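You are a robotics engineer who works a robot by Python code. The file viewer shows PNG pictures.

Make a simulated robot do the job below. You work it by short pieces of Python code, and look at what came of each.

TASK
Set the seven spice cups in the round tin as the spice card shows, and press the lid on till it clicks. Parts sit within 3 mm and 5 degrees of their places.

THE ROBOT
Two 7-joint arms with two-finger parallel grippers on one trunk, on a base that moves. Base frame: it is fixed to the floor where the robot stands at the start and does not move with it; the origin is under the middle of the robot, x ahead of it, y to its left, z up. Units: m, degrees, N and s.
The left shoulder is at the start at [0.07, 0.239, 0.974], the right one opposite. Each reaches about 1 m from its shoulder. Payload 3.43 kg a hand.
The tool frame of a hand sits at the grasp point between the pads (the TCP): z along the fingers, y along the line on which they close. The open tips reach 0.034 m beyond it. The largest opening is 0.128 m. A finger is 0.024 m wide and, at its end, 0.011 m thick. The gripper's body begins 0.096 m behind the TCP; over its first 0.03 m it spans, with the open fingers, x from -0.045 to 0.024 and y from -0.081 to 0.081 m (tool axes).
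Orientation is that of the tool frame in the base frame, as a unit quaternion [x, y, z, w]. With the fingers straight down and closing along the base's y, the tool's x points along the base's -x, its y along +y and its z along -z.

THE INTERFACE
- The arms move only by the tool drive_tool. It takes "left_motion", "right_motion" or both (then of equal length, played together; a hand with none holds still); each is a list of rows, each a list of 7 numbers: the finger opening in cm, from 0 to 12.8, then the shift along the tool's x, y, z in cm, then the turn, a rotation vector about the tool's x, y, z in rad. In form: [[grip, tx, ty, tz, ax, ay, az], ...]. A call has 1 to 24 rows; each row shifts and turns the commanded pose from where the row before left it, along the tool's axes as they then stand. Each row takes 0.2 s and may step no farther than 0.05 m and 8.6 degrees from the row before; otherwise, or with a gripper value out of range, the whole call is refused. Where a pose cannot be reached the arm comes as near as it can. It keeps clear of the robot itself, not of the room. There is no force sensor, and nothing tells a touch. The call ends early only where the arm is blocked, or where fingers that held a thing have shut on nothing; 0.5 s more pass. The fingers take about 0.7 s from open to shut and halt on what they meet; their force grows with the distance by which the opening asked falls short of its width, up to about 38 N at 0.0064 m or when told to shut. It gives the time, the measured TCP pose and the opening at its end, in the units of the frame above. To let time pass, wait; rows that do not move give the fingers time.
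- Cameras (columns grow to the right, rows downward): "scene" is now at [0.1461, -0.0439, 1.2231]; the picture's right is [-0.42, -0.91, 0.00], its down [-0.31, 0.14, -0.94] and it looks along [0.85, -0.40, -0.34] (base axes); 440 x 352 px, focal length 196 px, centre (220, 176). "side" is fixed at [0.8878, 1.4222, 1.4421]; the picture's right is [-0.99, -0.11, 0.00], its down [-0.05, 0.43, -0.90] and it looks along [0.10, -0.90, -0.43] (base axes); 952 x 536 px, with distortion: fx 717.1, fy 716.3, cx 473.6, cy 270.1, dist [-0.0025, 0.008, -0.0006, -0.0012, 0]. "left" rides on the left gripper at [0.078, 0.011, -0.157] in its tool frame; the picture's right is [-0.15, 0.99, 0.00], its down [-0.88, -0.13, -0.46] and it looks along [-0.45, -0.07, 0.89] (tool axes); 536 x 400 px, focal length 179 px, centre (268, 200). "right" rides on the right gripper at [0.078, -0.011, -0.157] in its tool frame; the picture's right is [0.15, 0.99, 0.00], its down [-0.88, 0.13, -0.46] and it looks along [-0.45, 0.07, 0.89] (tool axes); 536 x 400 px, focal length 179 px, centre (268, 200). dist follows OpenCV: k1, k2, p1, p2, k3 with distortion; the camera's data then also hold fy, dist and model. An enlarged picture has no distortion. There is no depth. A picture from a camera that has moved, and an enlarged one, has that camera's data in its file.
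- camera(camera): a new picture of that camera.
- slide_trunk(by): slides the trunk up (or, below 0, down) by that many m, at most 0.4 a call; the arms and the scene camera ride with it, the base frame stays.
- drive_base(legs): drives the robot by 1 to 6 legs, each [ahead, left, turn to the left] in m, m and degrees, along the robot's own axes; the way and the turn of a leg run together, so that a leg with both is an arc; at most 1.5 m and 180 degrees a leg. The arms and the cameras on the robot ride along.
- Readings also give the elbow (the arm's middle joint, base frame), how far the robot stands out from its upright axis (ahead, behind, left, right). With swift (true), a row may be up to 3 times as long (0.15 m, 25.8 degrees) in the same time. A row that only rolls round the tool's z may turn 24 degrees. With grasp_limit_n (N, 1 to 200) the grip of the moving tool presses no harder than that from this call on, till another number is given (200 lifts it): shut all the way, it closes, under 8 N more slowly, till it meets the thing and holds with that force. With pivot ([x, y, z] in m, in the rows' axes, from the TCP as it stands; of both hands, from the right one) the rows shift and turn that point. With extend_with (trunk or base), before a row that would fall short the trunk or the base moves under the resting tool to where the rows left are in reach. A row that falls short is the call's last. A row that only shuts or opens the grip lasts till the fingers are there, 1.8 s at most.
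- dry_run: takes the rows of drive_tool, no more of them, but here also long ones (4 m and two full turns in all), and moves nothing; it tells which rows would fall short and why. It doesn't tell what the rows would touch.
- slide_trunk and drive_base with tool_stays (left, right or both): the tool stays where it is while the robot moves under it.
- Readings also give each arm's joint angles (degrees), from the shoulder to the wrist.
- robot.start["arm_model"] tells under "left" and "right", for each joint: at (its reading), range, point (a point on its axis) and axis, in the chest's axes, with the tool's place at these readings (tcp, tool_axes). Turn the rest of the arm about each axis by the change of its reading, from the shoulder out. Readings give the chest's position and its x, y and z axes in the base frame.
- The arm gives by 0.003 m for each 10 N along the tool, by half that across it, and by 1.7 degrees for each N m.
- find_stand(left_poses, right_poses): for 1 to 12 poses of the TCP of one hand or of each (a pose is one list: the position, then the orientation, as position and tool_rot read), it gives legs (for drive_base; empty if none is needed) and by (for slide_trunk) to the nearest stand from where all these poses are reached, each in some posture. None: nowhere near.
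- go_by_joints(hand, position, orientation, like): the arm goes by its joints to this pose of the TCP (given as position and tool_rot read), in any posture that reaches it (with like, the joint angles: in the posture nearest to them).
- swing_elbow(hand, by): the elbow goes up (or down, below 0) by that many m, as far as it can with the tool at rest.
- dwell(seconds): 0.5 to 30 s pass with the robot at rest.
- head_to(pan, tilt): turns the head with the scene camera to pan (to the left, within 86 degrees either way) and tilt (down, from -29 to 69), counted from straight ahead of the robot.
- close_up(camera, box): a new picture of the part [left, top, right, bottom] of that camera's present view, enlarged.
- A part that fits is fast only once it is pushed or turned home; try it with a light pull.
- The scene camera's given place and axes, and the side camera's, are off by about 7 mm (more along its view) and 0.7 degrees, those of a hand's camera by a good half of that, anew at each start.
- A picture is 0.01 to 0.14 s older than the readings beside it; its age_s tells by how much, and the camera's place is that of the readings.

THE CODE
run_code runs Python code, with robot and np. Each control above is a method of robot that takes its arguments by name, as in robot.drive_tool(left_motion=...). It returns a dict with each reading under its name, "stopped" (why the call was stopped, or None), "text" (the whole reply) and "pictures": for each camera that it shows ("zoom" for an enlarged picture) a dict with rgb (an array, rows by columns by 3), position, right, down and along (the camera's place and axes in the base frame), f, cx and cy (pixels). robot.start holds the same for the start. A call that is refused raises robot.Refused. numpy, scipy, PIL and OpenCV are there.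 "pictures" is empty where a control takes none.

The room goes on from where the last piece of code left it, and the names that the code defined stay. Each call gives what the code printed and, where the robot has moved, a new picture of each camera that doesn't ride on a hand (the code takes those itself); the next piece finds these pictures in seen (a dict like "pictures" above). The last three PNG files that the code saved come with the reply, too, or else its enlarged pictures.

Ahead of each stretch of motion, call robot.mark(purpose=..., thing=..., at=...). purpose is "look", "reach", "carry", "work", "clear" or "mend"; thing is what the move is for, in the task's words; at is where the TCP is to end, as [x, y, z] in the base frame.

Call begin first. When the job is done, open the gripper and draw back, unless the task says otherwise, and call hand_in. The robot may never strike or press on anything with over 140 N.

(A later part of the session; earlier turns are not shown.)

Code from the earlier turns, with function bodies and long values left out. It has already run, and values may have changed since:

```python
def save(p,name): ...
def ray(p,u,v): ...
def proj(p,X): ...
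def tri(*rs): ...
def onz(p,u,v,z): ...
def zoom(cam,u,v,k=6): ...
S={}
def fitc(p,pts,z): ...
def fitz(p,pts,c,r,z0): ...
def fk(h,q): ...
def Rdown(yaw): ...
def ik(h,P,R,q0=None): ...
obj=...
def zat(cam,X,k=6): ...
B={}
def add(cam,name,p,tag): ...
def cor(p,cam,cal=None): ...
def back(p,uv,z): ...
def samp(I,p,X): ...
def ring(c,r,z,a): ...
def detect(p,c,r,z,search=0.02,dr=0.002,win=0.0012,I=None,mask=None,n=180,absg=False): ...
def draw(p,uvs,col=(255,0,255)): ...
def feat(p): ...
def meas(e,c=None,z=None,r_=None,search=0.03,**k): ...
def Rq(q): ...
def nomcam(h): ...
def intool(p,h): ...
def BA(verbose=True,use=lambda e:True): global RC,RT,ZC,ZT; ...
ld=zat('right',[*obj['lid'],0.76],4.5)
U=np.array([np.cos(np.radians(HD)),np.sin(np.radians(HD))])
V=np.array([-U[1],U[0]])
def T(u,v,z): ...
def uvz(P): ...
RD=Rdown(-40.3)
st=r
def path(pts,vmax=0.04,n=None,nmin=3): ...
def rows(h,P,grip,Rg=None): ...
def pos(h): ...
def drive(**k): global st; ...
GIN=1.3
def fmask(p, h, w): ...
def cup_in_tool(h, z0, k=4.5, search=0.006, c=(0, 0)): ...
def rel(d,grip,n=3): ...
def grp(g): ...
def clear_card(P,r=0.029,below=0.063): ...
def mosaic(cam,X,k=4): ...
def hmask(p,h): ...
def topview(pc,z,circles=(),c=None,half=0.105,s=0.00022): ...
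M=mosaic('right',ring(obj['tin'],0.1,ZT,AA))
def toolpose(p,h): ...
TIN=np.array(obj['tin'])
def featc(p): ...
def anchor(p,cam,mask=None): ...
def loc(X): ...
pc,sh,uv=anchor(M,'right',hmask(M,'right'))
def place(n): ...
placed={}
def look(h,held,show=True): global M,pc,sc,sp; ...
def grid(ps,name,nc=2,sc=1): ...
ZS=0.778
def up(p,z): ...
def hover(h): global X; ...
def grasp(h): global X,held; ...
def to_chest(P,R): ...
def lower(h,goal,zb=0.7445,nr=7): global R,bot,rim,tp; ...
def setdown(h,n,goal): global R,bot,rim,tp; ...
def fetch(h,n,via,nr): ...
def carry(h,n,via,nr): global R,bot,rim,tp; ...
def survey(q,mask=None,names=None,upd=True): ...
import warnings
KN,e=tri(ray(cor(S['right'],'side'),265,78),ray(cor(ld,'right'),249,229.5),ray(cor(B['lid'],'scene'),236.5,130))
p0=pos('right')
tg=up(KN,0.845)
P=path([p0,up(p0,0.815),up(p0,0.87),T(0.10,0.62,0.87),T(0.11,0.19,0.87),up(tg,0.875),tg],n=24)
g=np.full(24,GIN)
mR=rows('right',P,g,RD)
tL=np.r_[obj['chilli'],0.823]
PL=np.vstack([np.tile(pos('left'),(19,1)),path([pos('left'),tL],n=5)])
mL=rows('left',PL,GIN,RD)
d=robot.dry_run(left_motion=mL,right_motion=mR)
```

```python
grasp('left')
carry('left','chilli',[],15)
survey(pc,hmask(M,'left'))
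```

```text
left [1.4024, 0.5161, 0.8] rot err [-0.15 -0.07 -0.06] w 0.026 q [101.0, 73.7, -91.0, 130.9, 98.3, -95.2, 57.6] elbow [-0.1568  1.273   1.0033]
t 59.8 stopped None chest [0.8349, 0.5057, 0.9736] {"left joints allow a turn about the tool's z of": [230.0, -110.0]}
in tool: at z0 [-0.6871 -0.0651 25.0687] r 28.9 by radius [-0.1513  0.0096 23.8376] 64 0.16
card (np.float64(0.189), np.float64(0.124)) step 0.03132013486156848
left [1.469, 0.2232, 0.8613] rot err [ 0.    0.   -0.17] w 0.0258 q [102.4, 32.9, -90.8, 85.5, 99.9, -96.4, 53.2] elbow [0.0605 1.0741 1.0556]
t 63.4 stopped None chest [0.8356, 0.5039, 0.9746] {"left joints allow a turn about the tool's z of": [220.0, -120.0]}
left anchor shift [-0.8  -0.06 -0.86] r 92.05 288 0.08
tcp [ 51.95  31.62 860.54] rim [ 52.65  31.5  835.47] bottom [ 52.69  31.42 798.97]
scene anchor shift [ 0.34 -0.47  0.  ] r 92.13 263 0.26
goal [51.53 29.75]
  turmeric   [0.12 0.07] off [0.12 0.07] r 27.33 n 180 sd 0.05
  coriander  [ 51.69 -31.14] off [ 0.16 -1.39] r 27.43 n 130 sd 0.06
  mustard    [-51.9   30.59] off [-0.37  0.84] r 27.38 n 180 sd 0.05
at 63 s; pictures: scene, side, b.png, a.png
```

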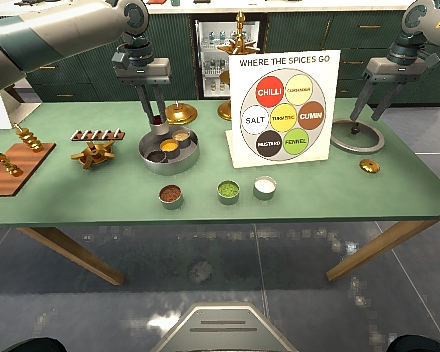

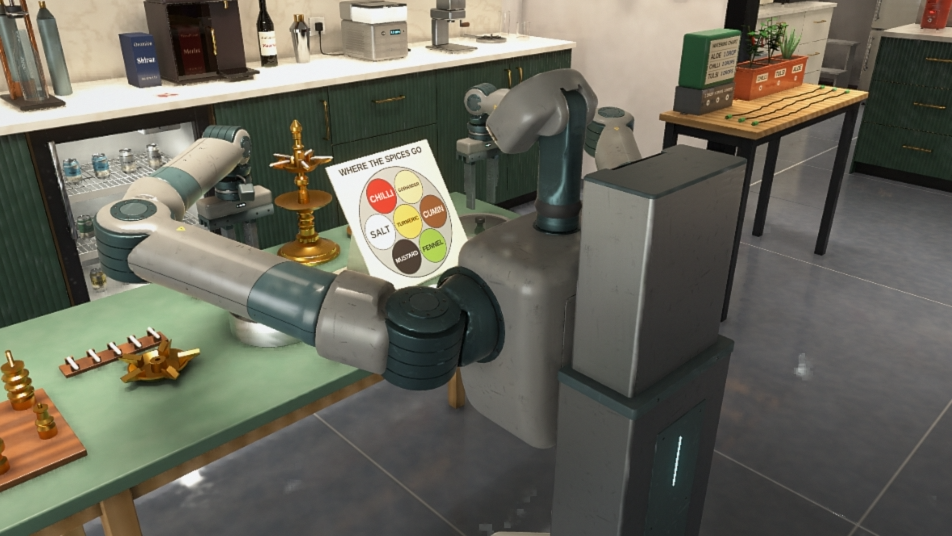

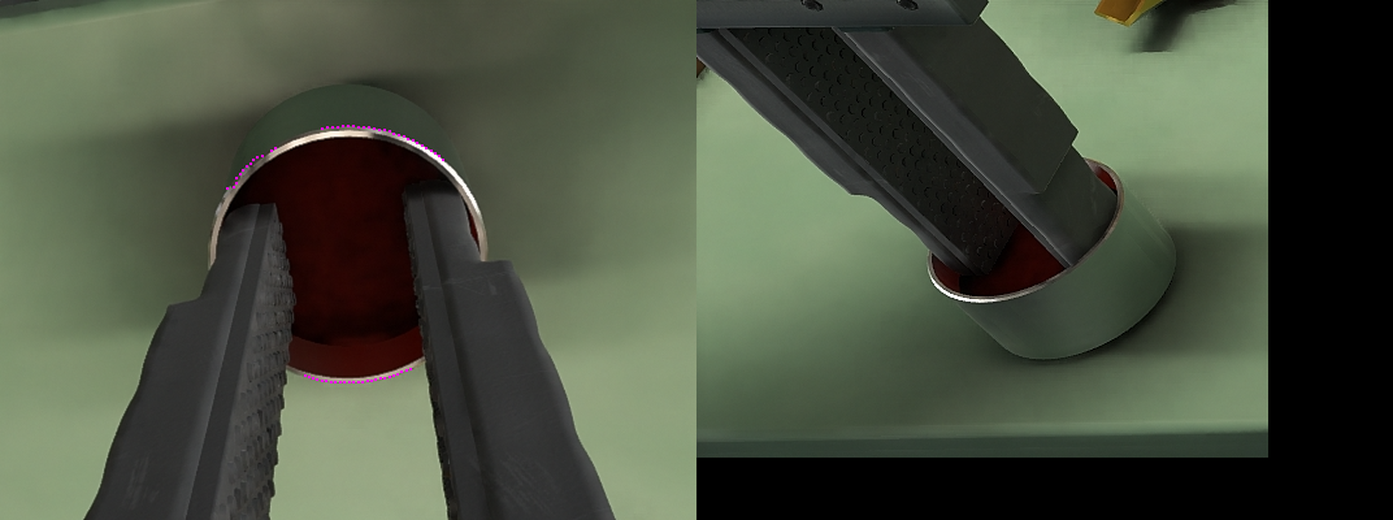

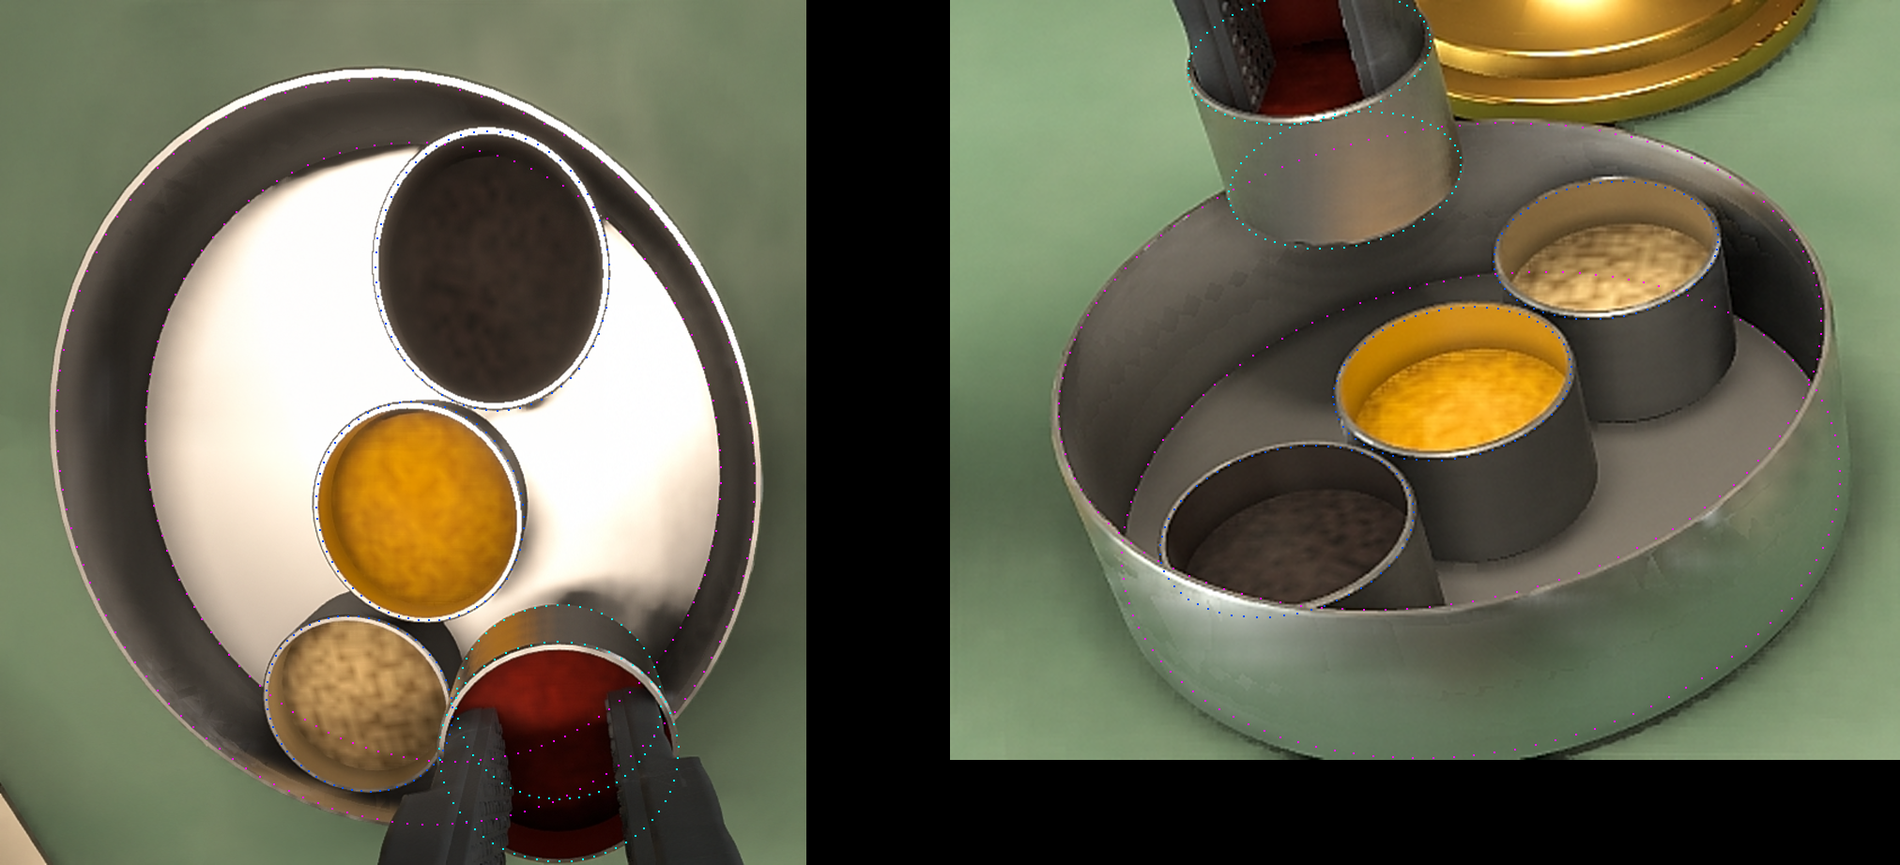

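```python
lower('left',place('chilli'));survey(pc,hmask(M,'left'))
```

```text
left [1.4658, 0.2216, 0.8066] rot err [ 0.    0.   -0.17] w 0.0258 q [97.8, 33.5, -91.6, 88.0, 96.3, -92.6, 54.6] elbow [0.0658 1.0758 1.0254]
t 65.2 stopped None chest [0.8357, 0.5039, 0.9746] {"left joints allow a turn about the tool's z of": [220.0, -120.0]}
left anchor shift [-1.29  0.59  0.03] r 91.69 298 0.16
tcp [ 50.18  28.85 805.72] rim [ 50.89  28.74 780.66] bottom [ 50.93  28.68 744.16]
scene anchor shift [ 0.27 -0.42  0.  ] r 92.17 286 0.29
goal [51.53 29.75]
  turmeric   [ 0.2 -0. ] off [ 0.2 -0. ] r 27.41 n 180 sd 0.04
  coriander  [ 51.74 -31.31] off [ 0.21 -1.56] r 27.4 n 113 sd 0.09
  mustard    [-51.95  30.59] off [-0.42  0.84] r 27.51 n 180 sd 0.04
at 65 s; pictures: scene, side, a.png
```

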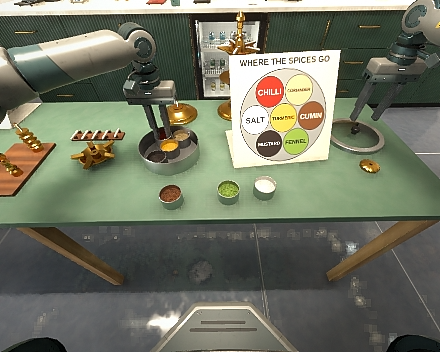

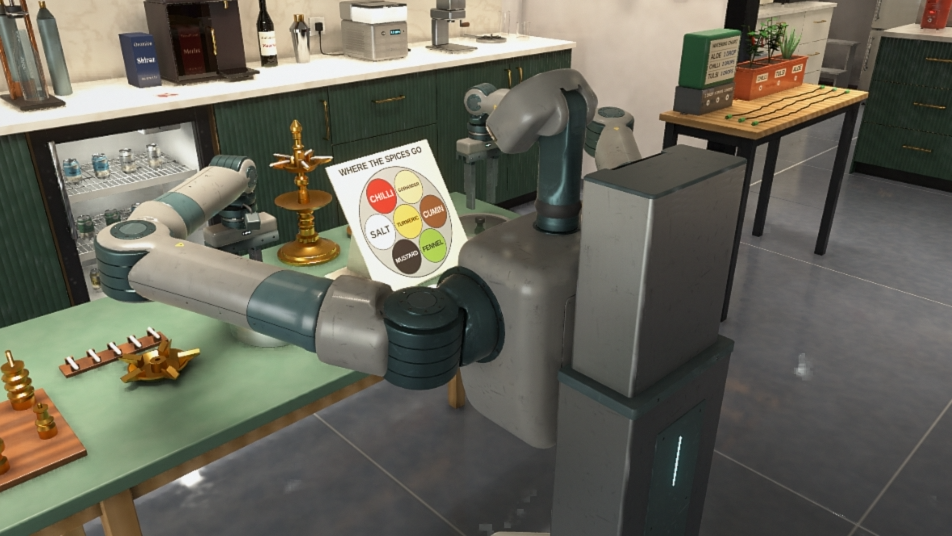

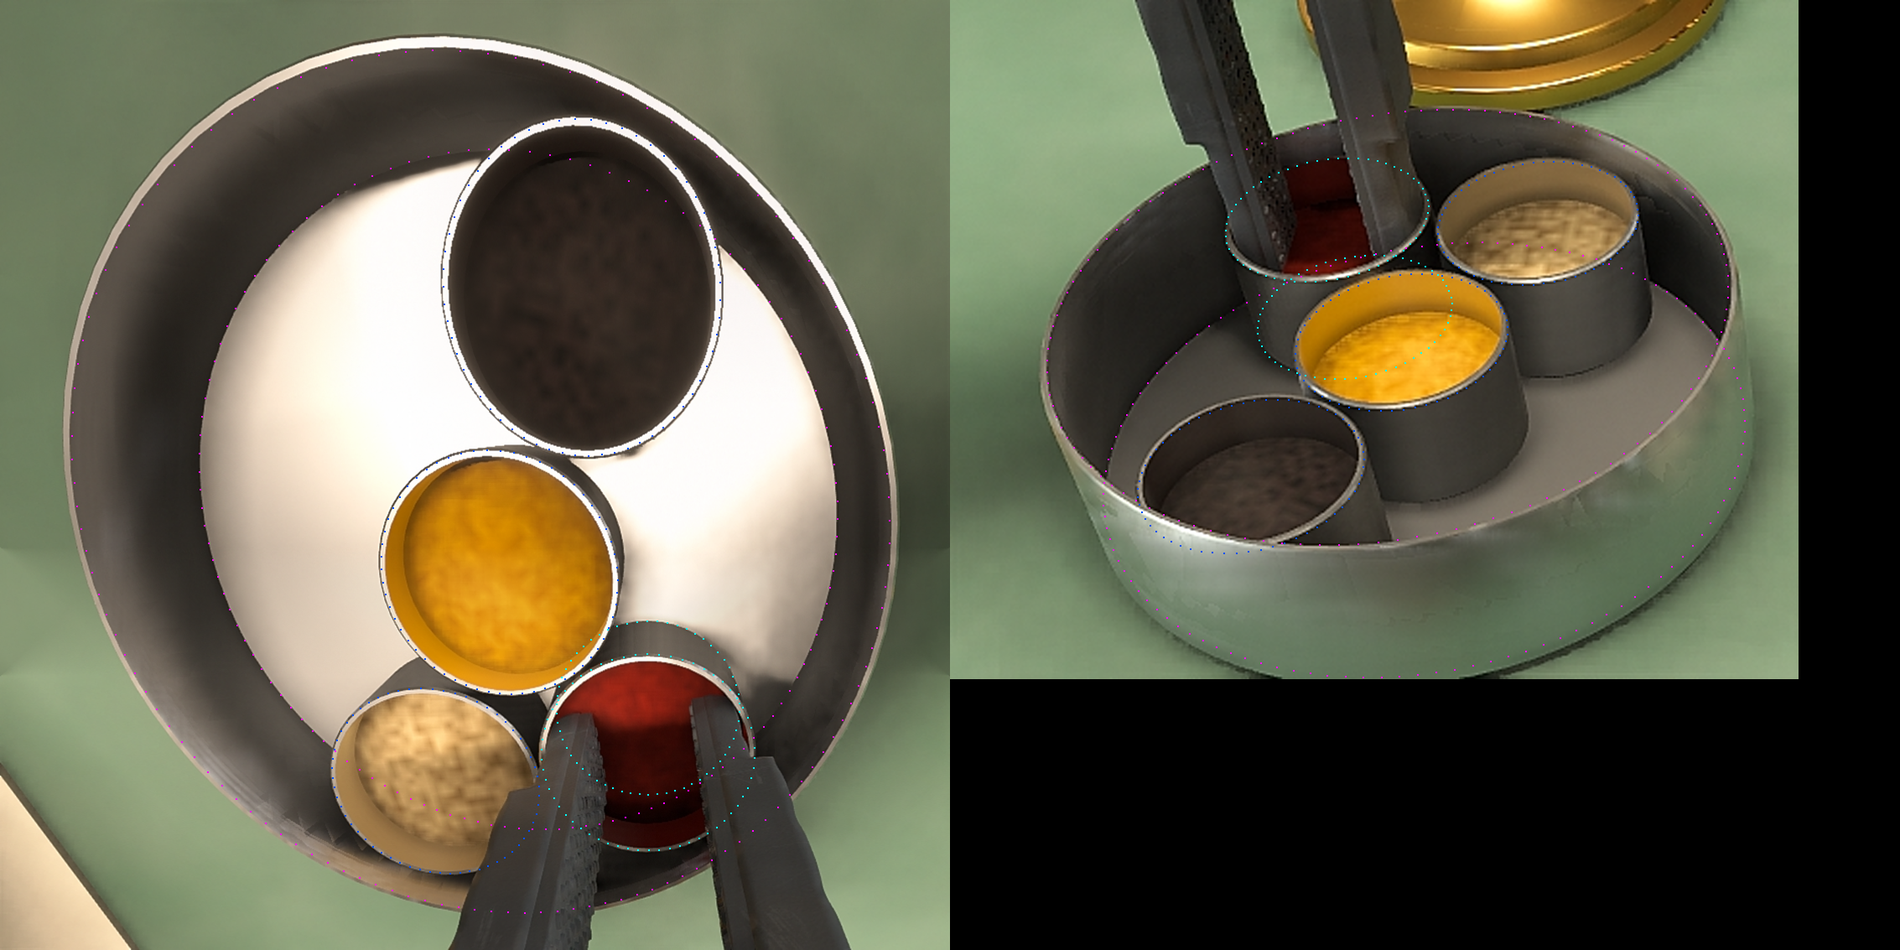

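```python
setdown('left','chilli',place('chilli')+0.0002*U-0.0003*V)
```

```text
left [1.4669, 0.2229, 0.8026] rot err [ 0.44  0.2  -0.06] w 0.014 q [98.3, 33.6, -92.9, 87.8, 96.9, -91.5, 54.2] elbow [0.0657 1.0774 1.0258]
t 67.0 stopped None chest [0.8346, 0.5039, 0.9733] {"left joints allow a turn about the tool's z of": [220.0, -120.0]}
left anchor shift [-0.03  1.08  0.31] r 91.53 295 0.11
tcp [ 51.16  29.8  801.78] rim [ 51.84  29.57 776.72] bottom [ 51.84  29.33 740.22]
scene anchor shift [ 0.17 -0.45  0.  ] r 92.23 289 0.29
  turmeric   [ 0.19 -0.01] off [ 0.19 -0.01] r 27.42 n 180 sd 0.04
  coriander  [ 51.8  -31.25] off [ 0.27 -1.5 ] r 27.43 n 124 sd 0.1
  mustard    [-52.    30.54] off [-0.47  0.79] r 27.52 n 180 sd 0.04
  chilli     [52.55 28.84] off [ 1.02 -0.91] r 27.38 n 53 sd 0.04
scene
  turmeric   [0.86 0.39] off [0.86 0.39] r 27.48 n 142 sd 0.19
  coriander  [ 52.28 -30.8 ] off [ 0.75 -1.05] r 27.42 n 107 sd 0.19
  mustard    [-49.95  31.04] off [1.58 1.29] r 27.39 n 145 sd 0.1
  chilli     [54.07 29.42] off [ 2.54 -0.33] r 27.37 n 125 sd 0.12
at 67 s; pictures: scene, side, a.png
```

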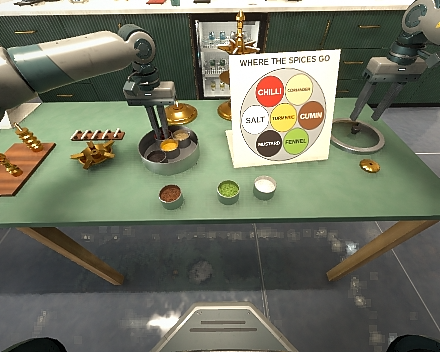

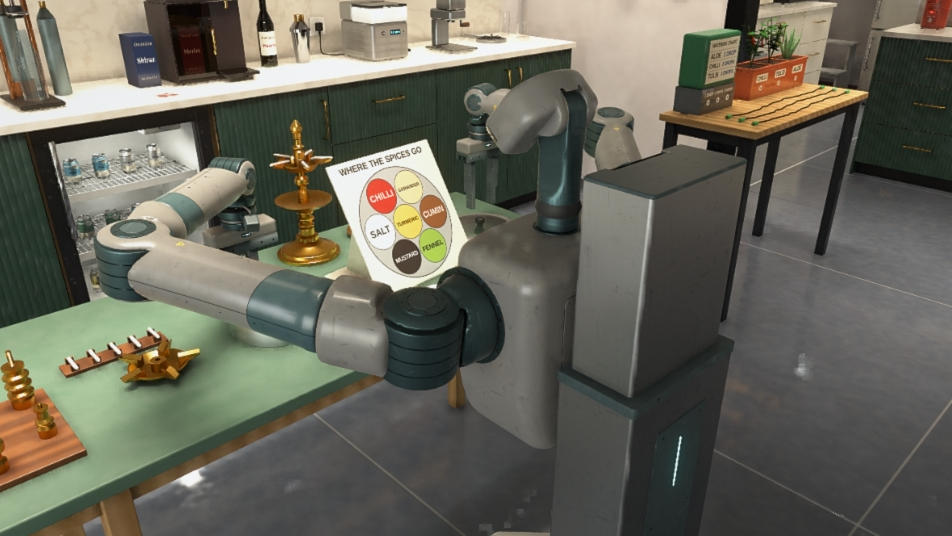

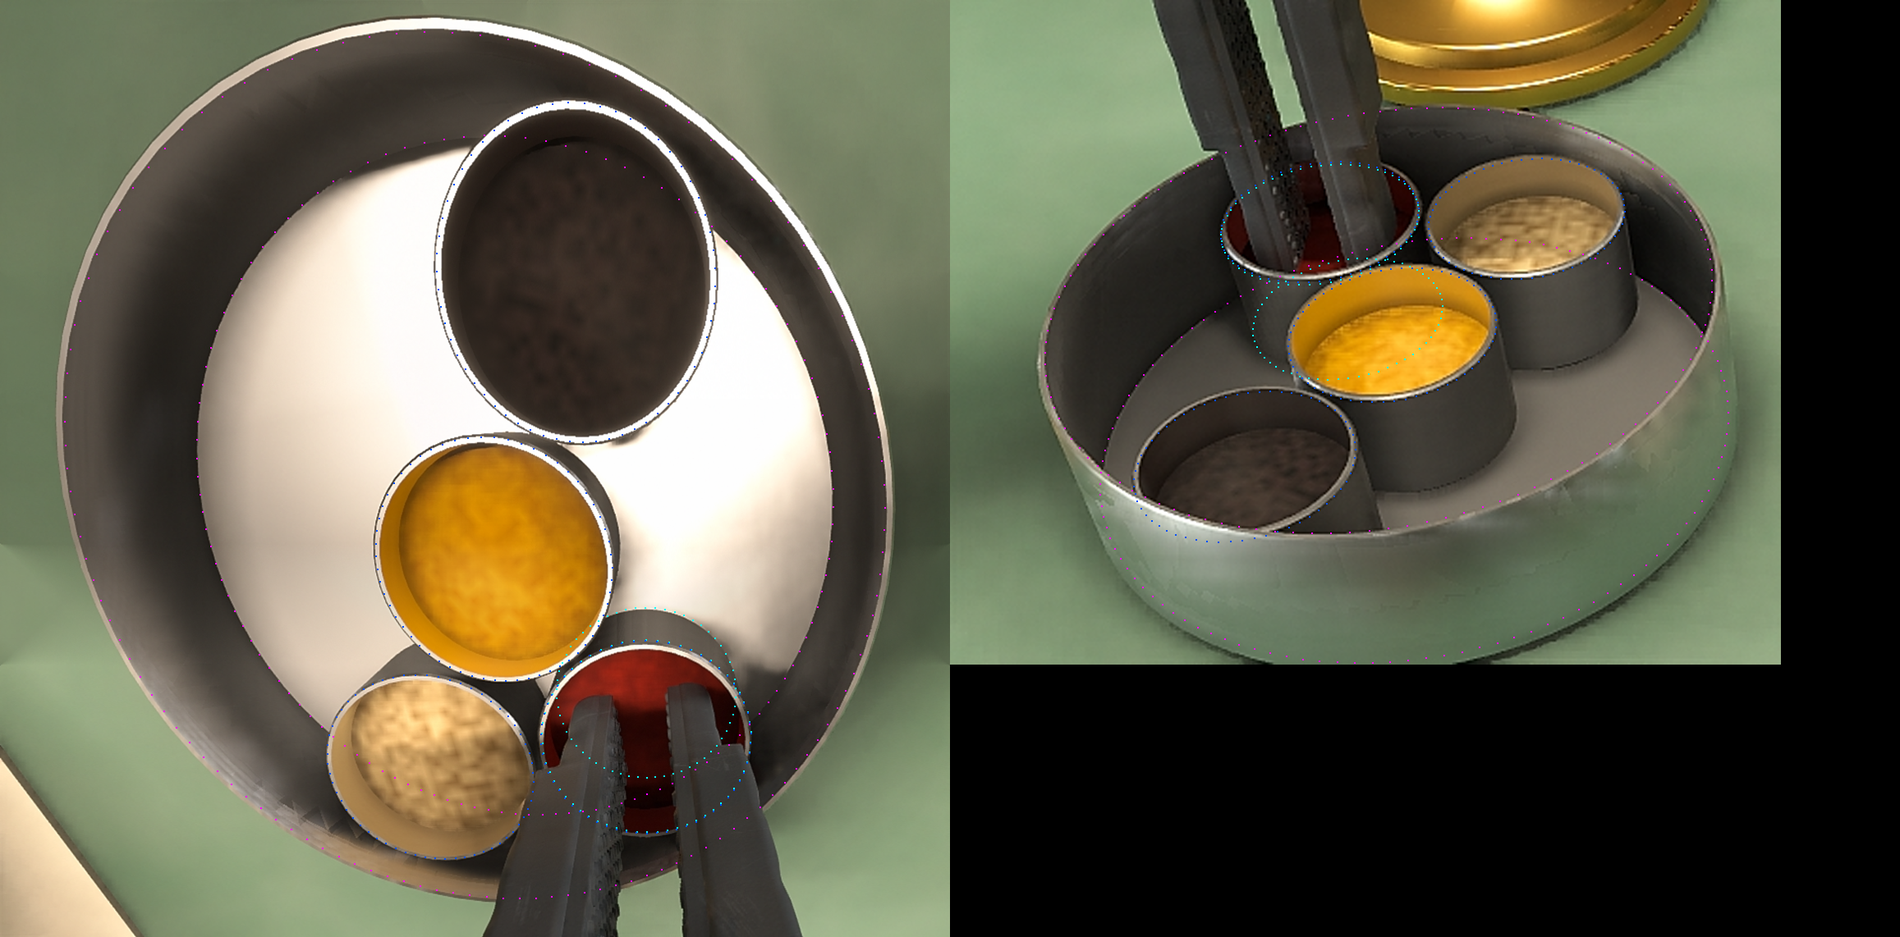

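```python
placed['chilli']=TIN+0.0525*U+0.0289*V
fetch('left','salt',[T(0.13,0.68,0.867)],17)
```

```text
card (np.float64(0.088), np.float64(0.072)) step 0.03379395797982449
left [1.1117, 0.1215, 0.822] rot err [-0.27 -0.39 -0.17] w 0.014 q [103.5, 2.1, -91.2, 103.5, 102.4, -86.5, 100.9] elbow [0.1106 0.8516 1.0752]
t 70.8 stopped None chest [0.8334, 0.5032, 0.9745] {"left joints allow a turn about the tool's z of": [270.0, -100.0]}
[1.1097 0.1218 0.823 ]
tcp by picture [1.1111 0.121  0.8207]
in tool: at z0 [ 1.3436 -0.2767 46.7218] r 29.26 by radius [ 2.7816 -0.0666 42.9147] 69 0.06
at 71 s; pictures: scene, side, a.png
```

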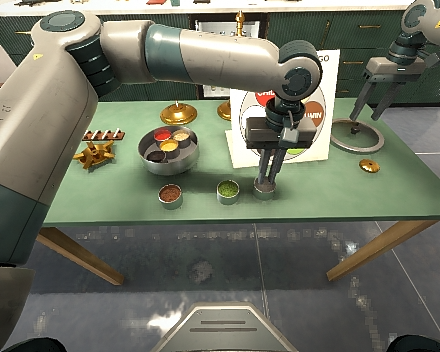

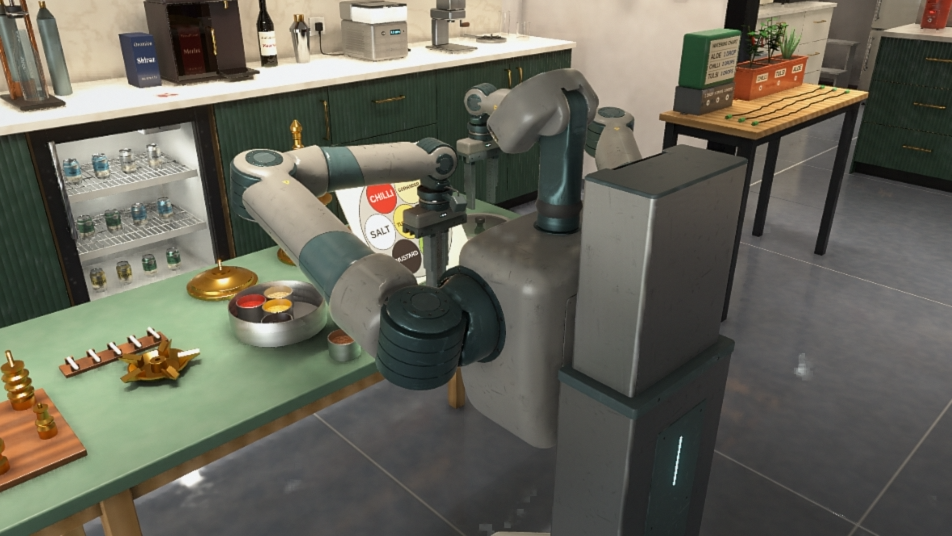

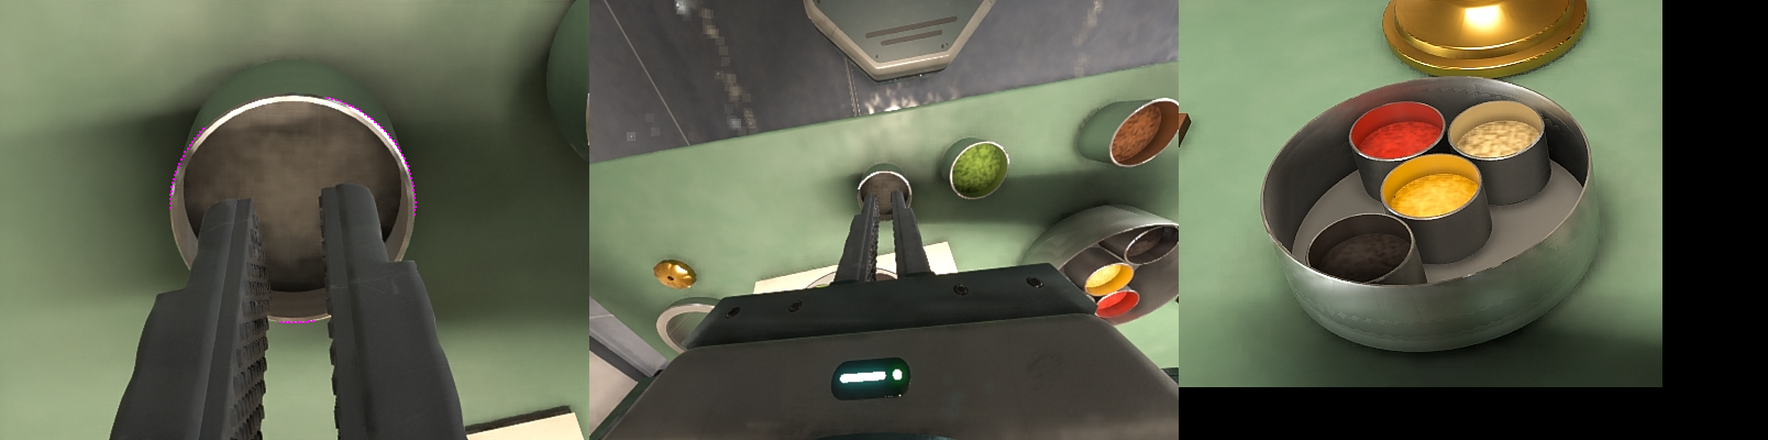

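```python
grasp('left')
carry('left','salt',[],16)
survey(pc,hmask(M,'left'))
```

```text
left [1.1099, 0.1198, 0.7998] rot err [-0.05 -0.47 -0.17] w 0.0253 q [101.8, 2.0, -92.6, 104.1, 100.3, -85.2, 101.5] elbow [0.1142 0.8495 1.0607]
t 71.9 stopped None chest [0.8332, 0.5036, 0.9747] {"left joints allow a turn about the tool's z of": [270.0, -70.0]}
in tool: at z0 [ 0.9038 -0.1713 25.1543] r 29.01 by radius [ 1.7021 -0.0565 23.2808] 55 0.06
card (np.float64(0.058), np.float64(0.072)) step 0.03500971121150591
left [1.4478, 0.2791, 0.8604] rot err [-0.07  0.15 -0.06] w 0.0251 q [103.0, 40.1, -89.9, 97.8, 100.8, -97.0, 58.4] elbow [0.0324 1.1186 1.0541]
t 75.6 stopped None chest [0.8354, 0.5027, 0.9735] {"left joints allow a turn about the tool's z of": [230.0, -110.0]}
left anchor shift [ 0.37  0.3  -0.55] r 91.93 260 0.1
tcp [ -0.8   60.75 859.83] rim [ -1.74  60.66 834.67] bottom [ -1.78  60.76 798.17]
scene anchor shift [ 0.46 -0.58  0.  ] r 92.08 240 0.25
goal [ 0.  59.5]
  turmeric   [ 0.47 -0.09] off [ 0.47 -0.09] r 27.21 n 127 sd 0.07
  coriander  [ 51.71 -31.89] off [ 0.18 -2.14] r 26.83 n 86 sd 0.16
  mustard    [-51.41  30.53] off [0.12 0.78] r 27.36 n 180 sd 0.05
   chilli hidden
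at 76 s; pictures: scene, side, b.png, a.png
```

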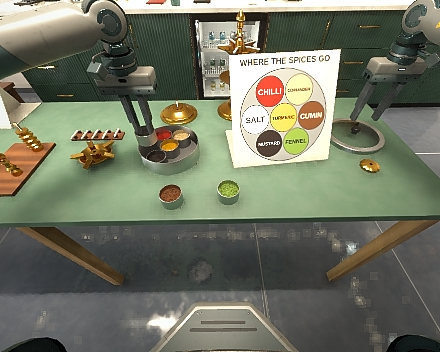

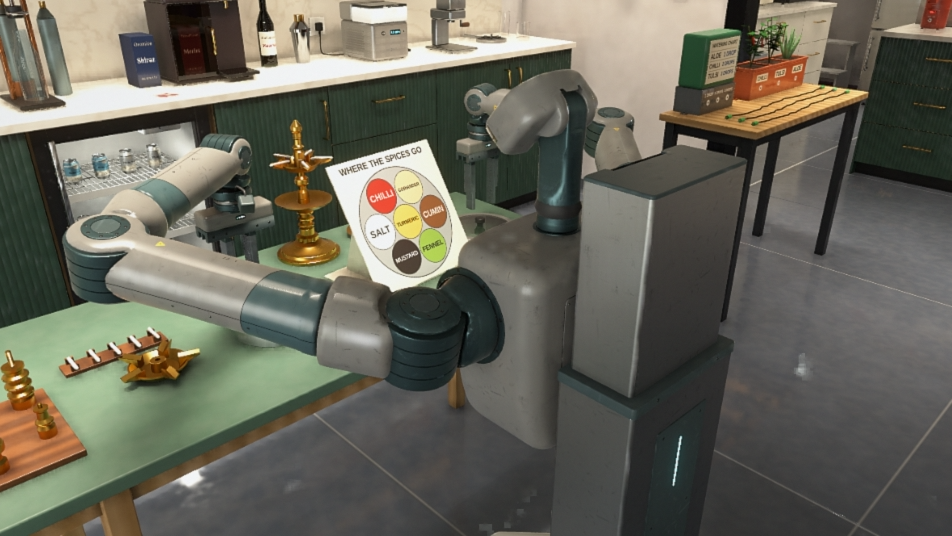

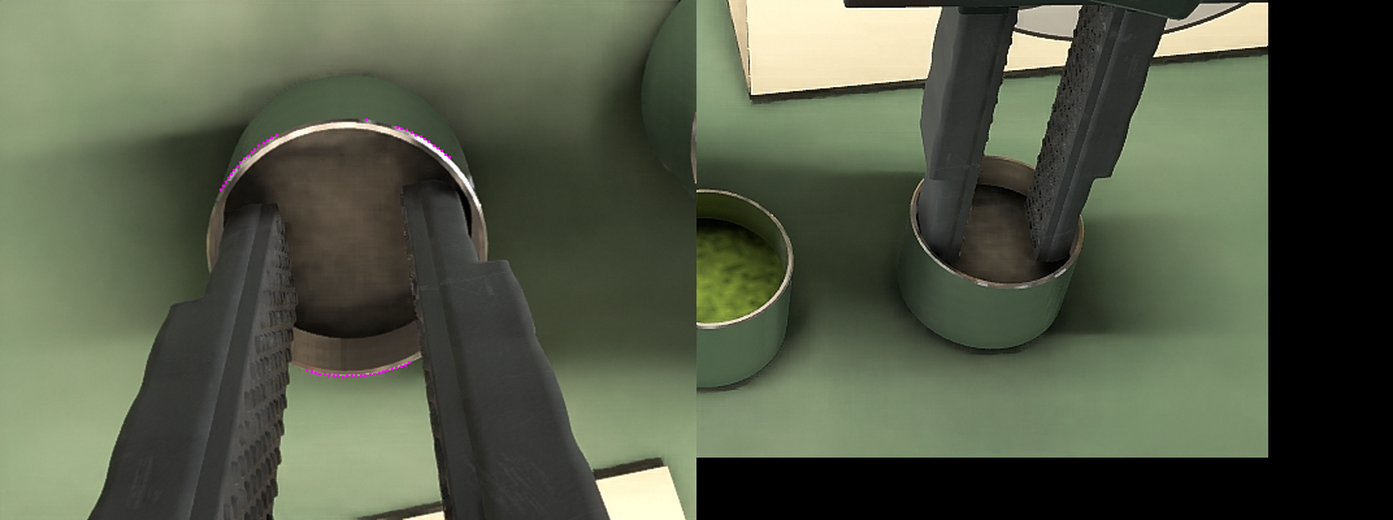

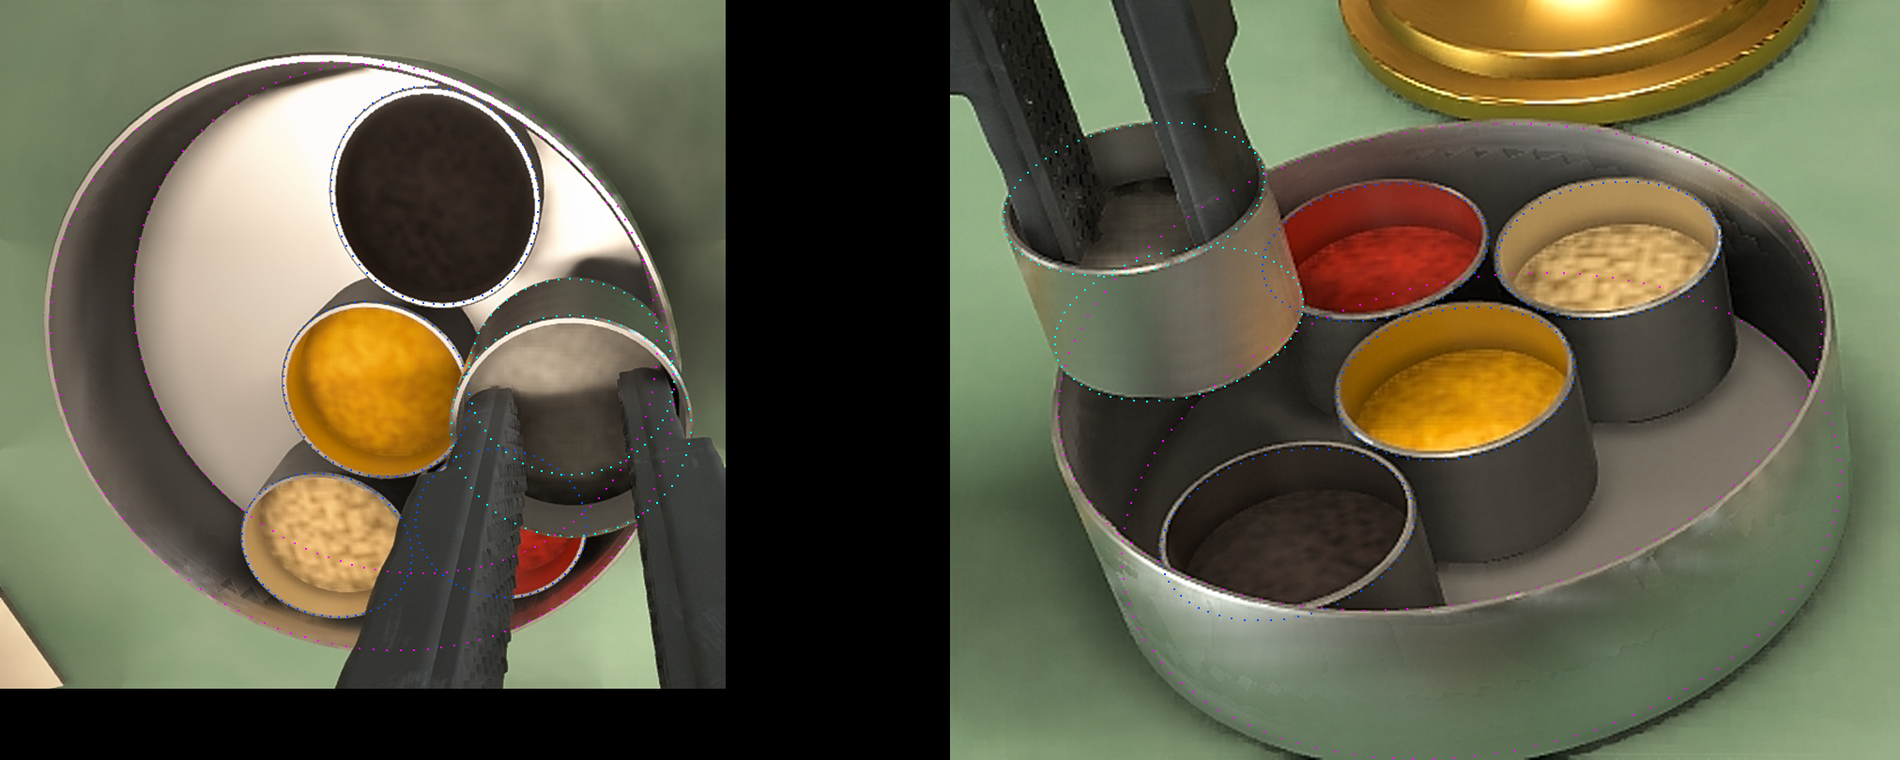

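```python
lower('left',place('salt')+0.0008*U+0.0004*V);survey(pc,hmask(M,'left'),upd=False)
```

```text
left [1.4488, 0.2779, 0.8057] rot err [-0.07  0.15 -0.06] w 0.0251 q [98.2, 40.6, -91.1, 99.3, 96.6, -93.3, 58.9] elbow [0.0355 1.1194 1.0244]
t 77.5 stopped None chest [0.8353, 0.5027, 0.9735] {"left joints allow a turn about the tool's z of": [230.0, -110.0]}
left anchor shift [ 0.57  0.16 -0.92] r 92.2 240 0.11
tcp [  1.4   60.35 806.2 ] rim [  0.48  60.27 781.04] bottom [  0.46  60.4  744.54]
scene anchor shift [ 0.36 -0.58  0.  ] r 92.16 273 0.26
goal [ 0.8 59.9]
  turmeric   [ 0.57 -0.19] off [ 0.57 -0.19] r 27.28 n 122 sd 0.06
  coriander  [ 51.96 -31.83] off [ 0.43 -2.08] r 26.87 n 79 sd 0.15
  mustard    [-51.39  30.46] off [0.14 0.71] r 27.48 n 180 sd 0.04
  chilli     [53.05 28.71] off [ 1.52 -1.04] r 27.33 n 65 sd 0.04
at 77 s; pictures: scene, side, a.png
```

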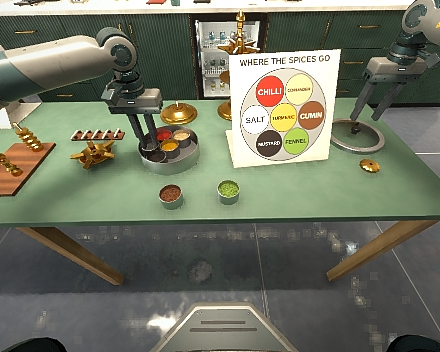

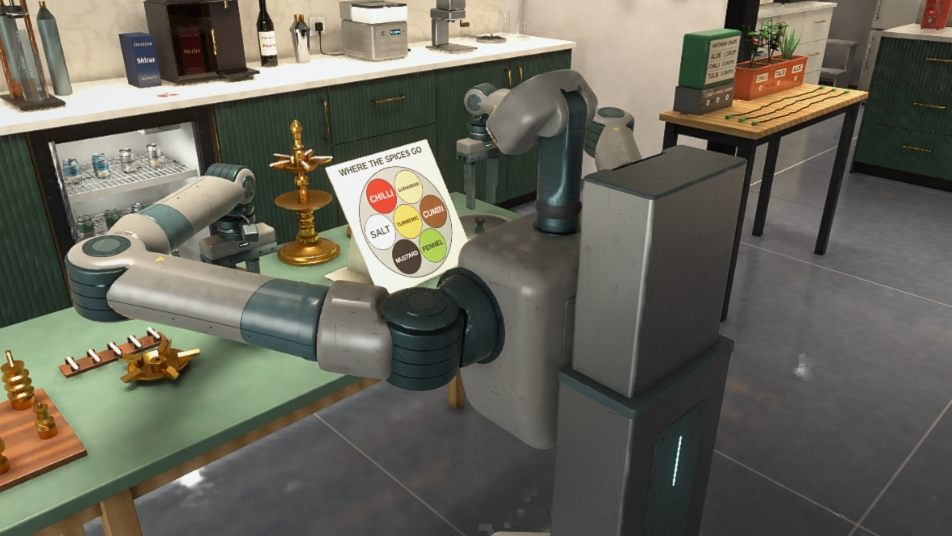

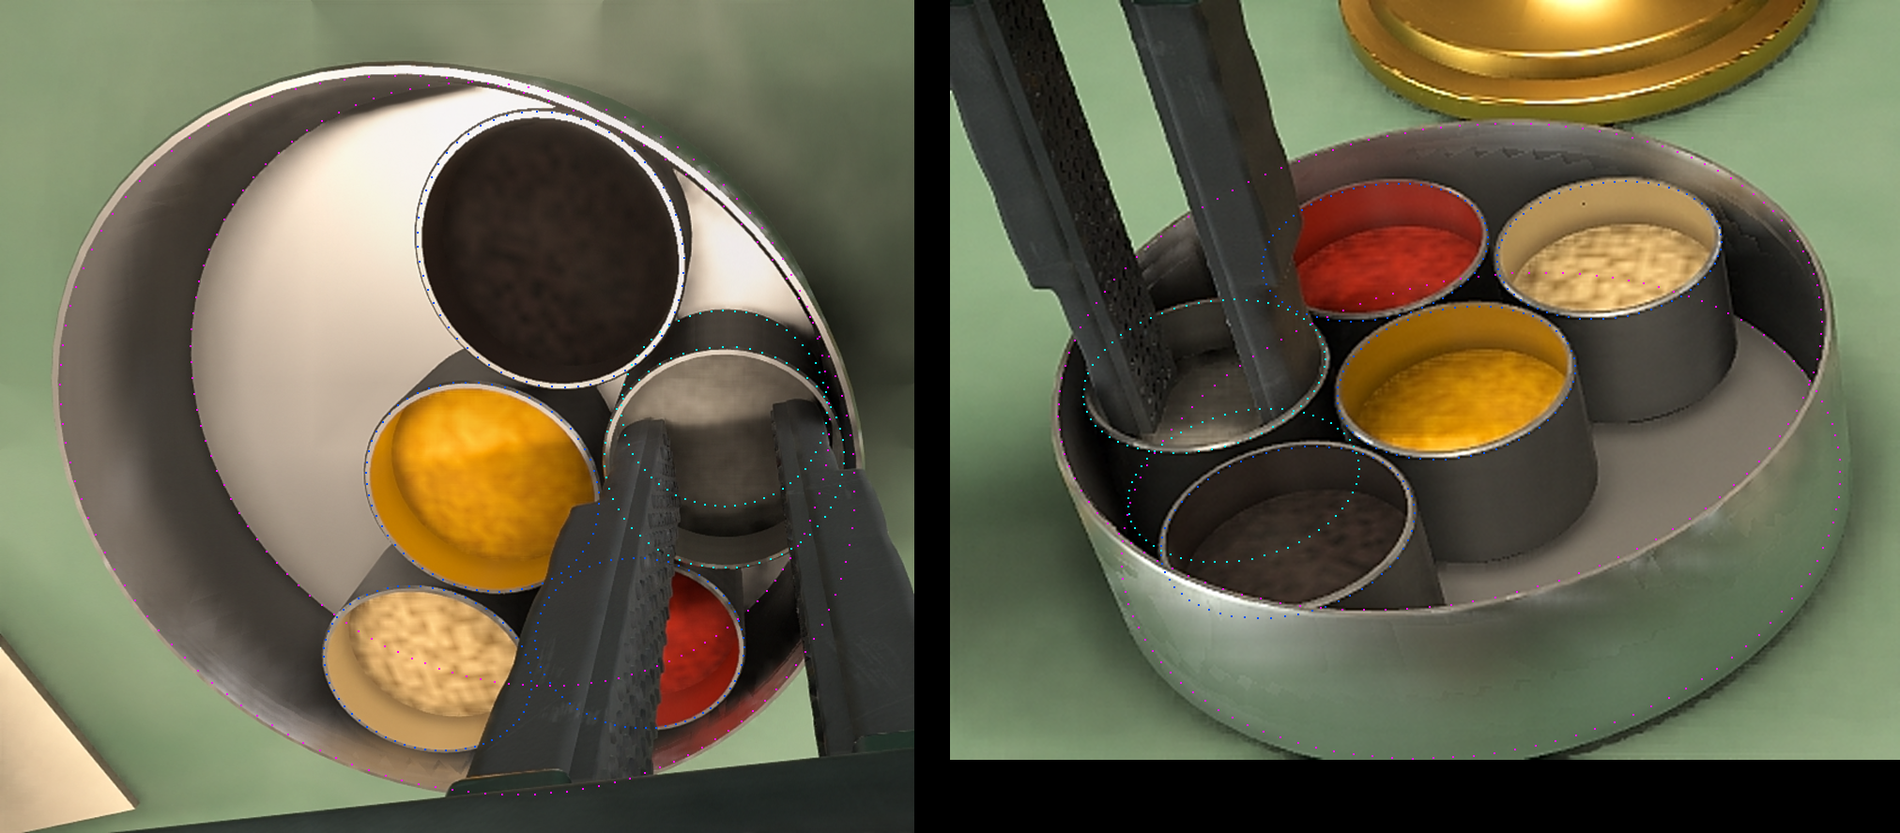

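```python
setdown('left','salt',place('salt')+0.0003*U+0.0003*V)
import shutil;shutil.copy('a.png','c.png')
assert st['stopped'] is None and st['left_gripper_width']<0.016
fetch('left','cumin',[],13)
```

```text
left [1.4486, 0.2765, 0.8044] rot err [-0.18  0.19 -0.06] w 0.0132 q [98.7, 40.5, -92.3, 99.2, 96.9, -92.5, 58.7] elbow [0.0355 1.1217 1.0256]
t 79.0 stopped None chest [0.8353, 0.5027, 0.9731] {"left joints allow a turn about the tool's z of": [230.0, -110.0]}
left anchor shift [-1.02  0.54 -0.34] r 91.89 221 0.1
tcp [  2.01  59.99 803.19] rim [  1.04  59.96 778.04] bottom [  0.95  60.16 741.54]
scene anchor shift [ 0.28 -0.51  0.  ] r 92.15 271 0.26
  turmeric   [ 0.57 -0.23] off [ 0.57 -0.23] r 27.28 n 140 sd 0.07
  coriander  [ 52.02 -31.72] off [ 0.49 -1.97] r 26.95 n 99 sd 0.15
  mustard    [-51.41  30.41] off [0.12 0.66] r 27.49 n 180 sd 0.04
  chilli     [53.08 28.68] off [ 1.55 -1.07] r 27.32 n 42 sd 0.03
  salt       [ 1.29 59.97] off [1.29 0.47] r 28.74 n 85 sd 0.07
scene
  turmeric   [2.35 0.59] off [2.35 0.59] r 26.9 n 139 sd 0.16
  coriander  [ 52.61 -31.13] off [ 1.08 -1.38] r 27.49 n 96 sd 0.18
  mustard    [-49.8   31.03] off [1.73 1.28] r 27.39 n 148 sd 0.11
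  chilli     [54.25 29.38] off [ 2.72 -0.37] r 27.36 n 145 sd 0.13
  salt       [ 1.74 60.04] off [1.74 0.54] r 29.05 n 120 sd 0.15
card (np.float64(0.197), np.float64(0.153)) step 0.026679410680396927
left [1.2481, 0.3287, 0.8232] rot err [-0.18  0.19 -0.06] w 0.0132 q [103.7, 36.9, -90.0, 131.1, 103.6, -89.3, 94.1] elbow [0.0467 1.1002 1.0576]
t 82.0 stopped None chest [0.8342, 0.5041, 0.973] {"left joints allow a turn about the tool's z of": [270.0, -80.0]}
[1.2489 0.3273 0.823 ]
tcp by picture [1.2481 0.3285 0.823 ]
in tool: at z0 [-1.2538 -0.9845 48.4866] r 29.01 by radius [-0.416  -0.8585 46.3234] 82 0.2
at 82 s; pictures: scene, side, c.png, a.png
```

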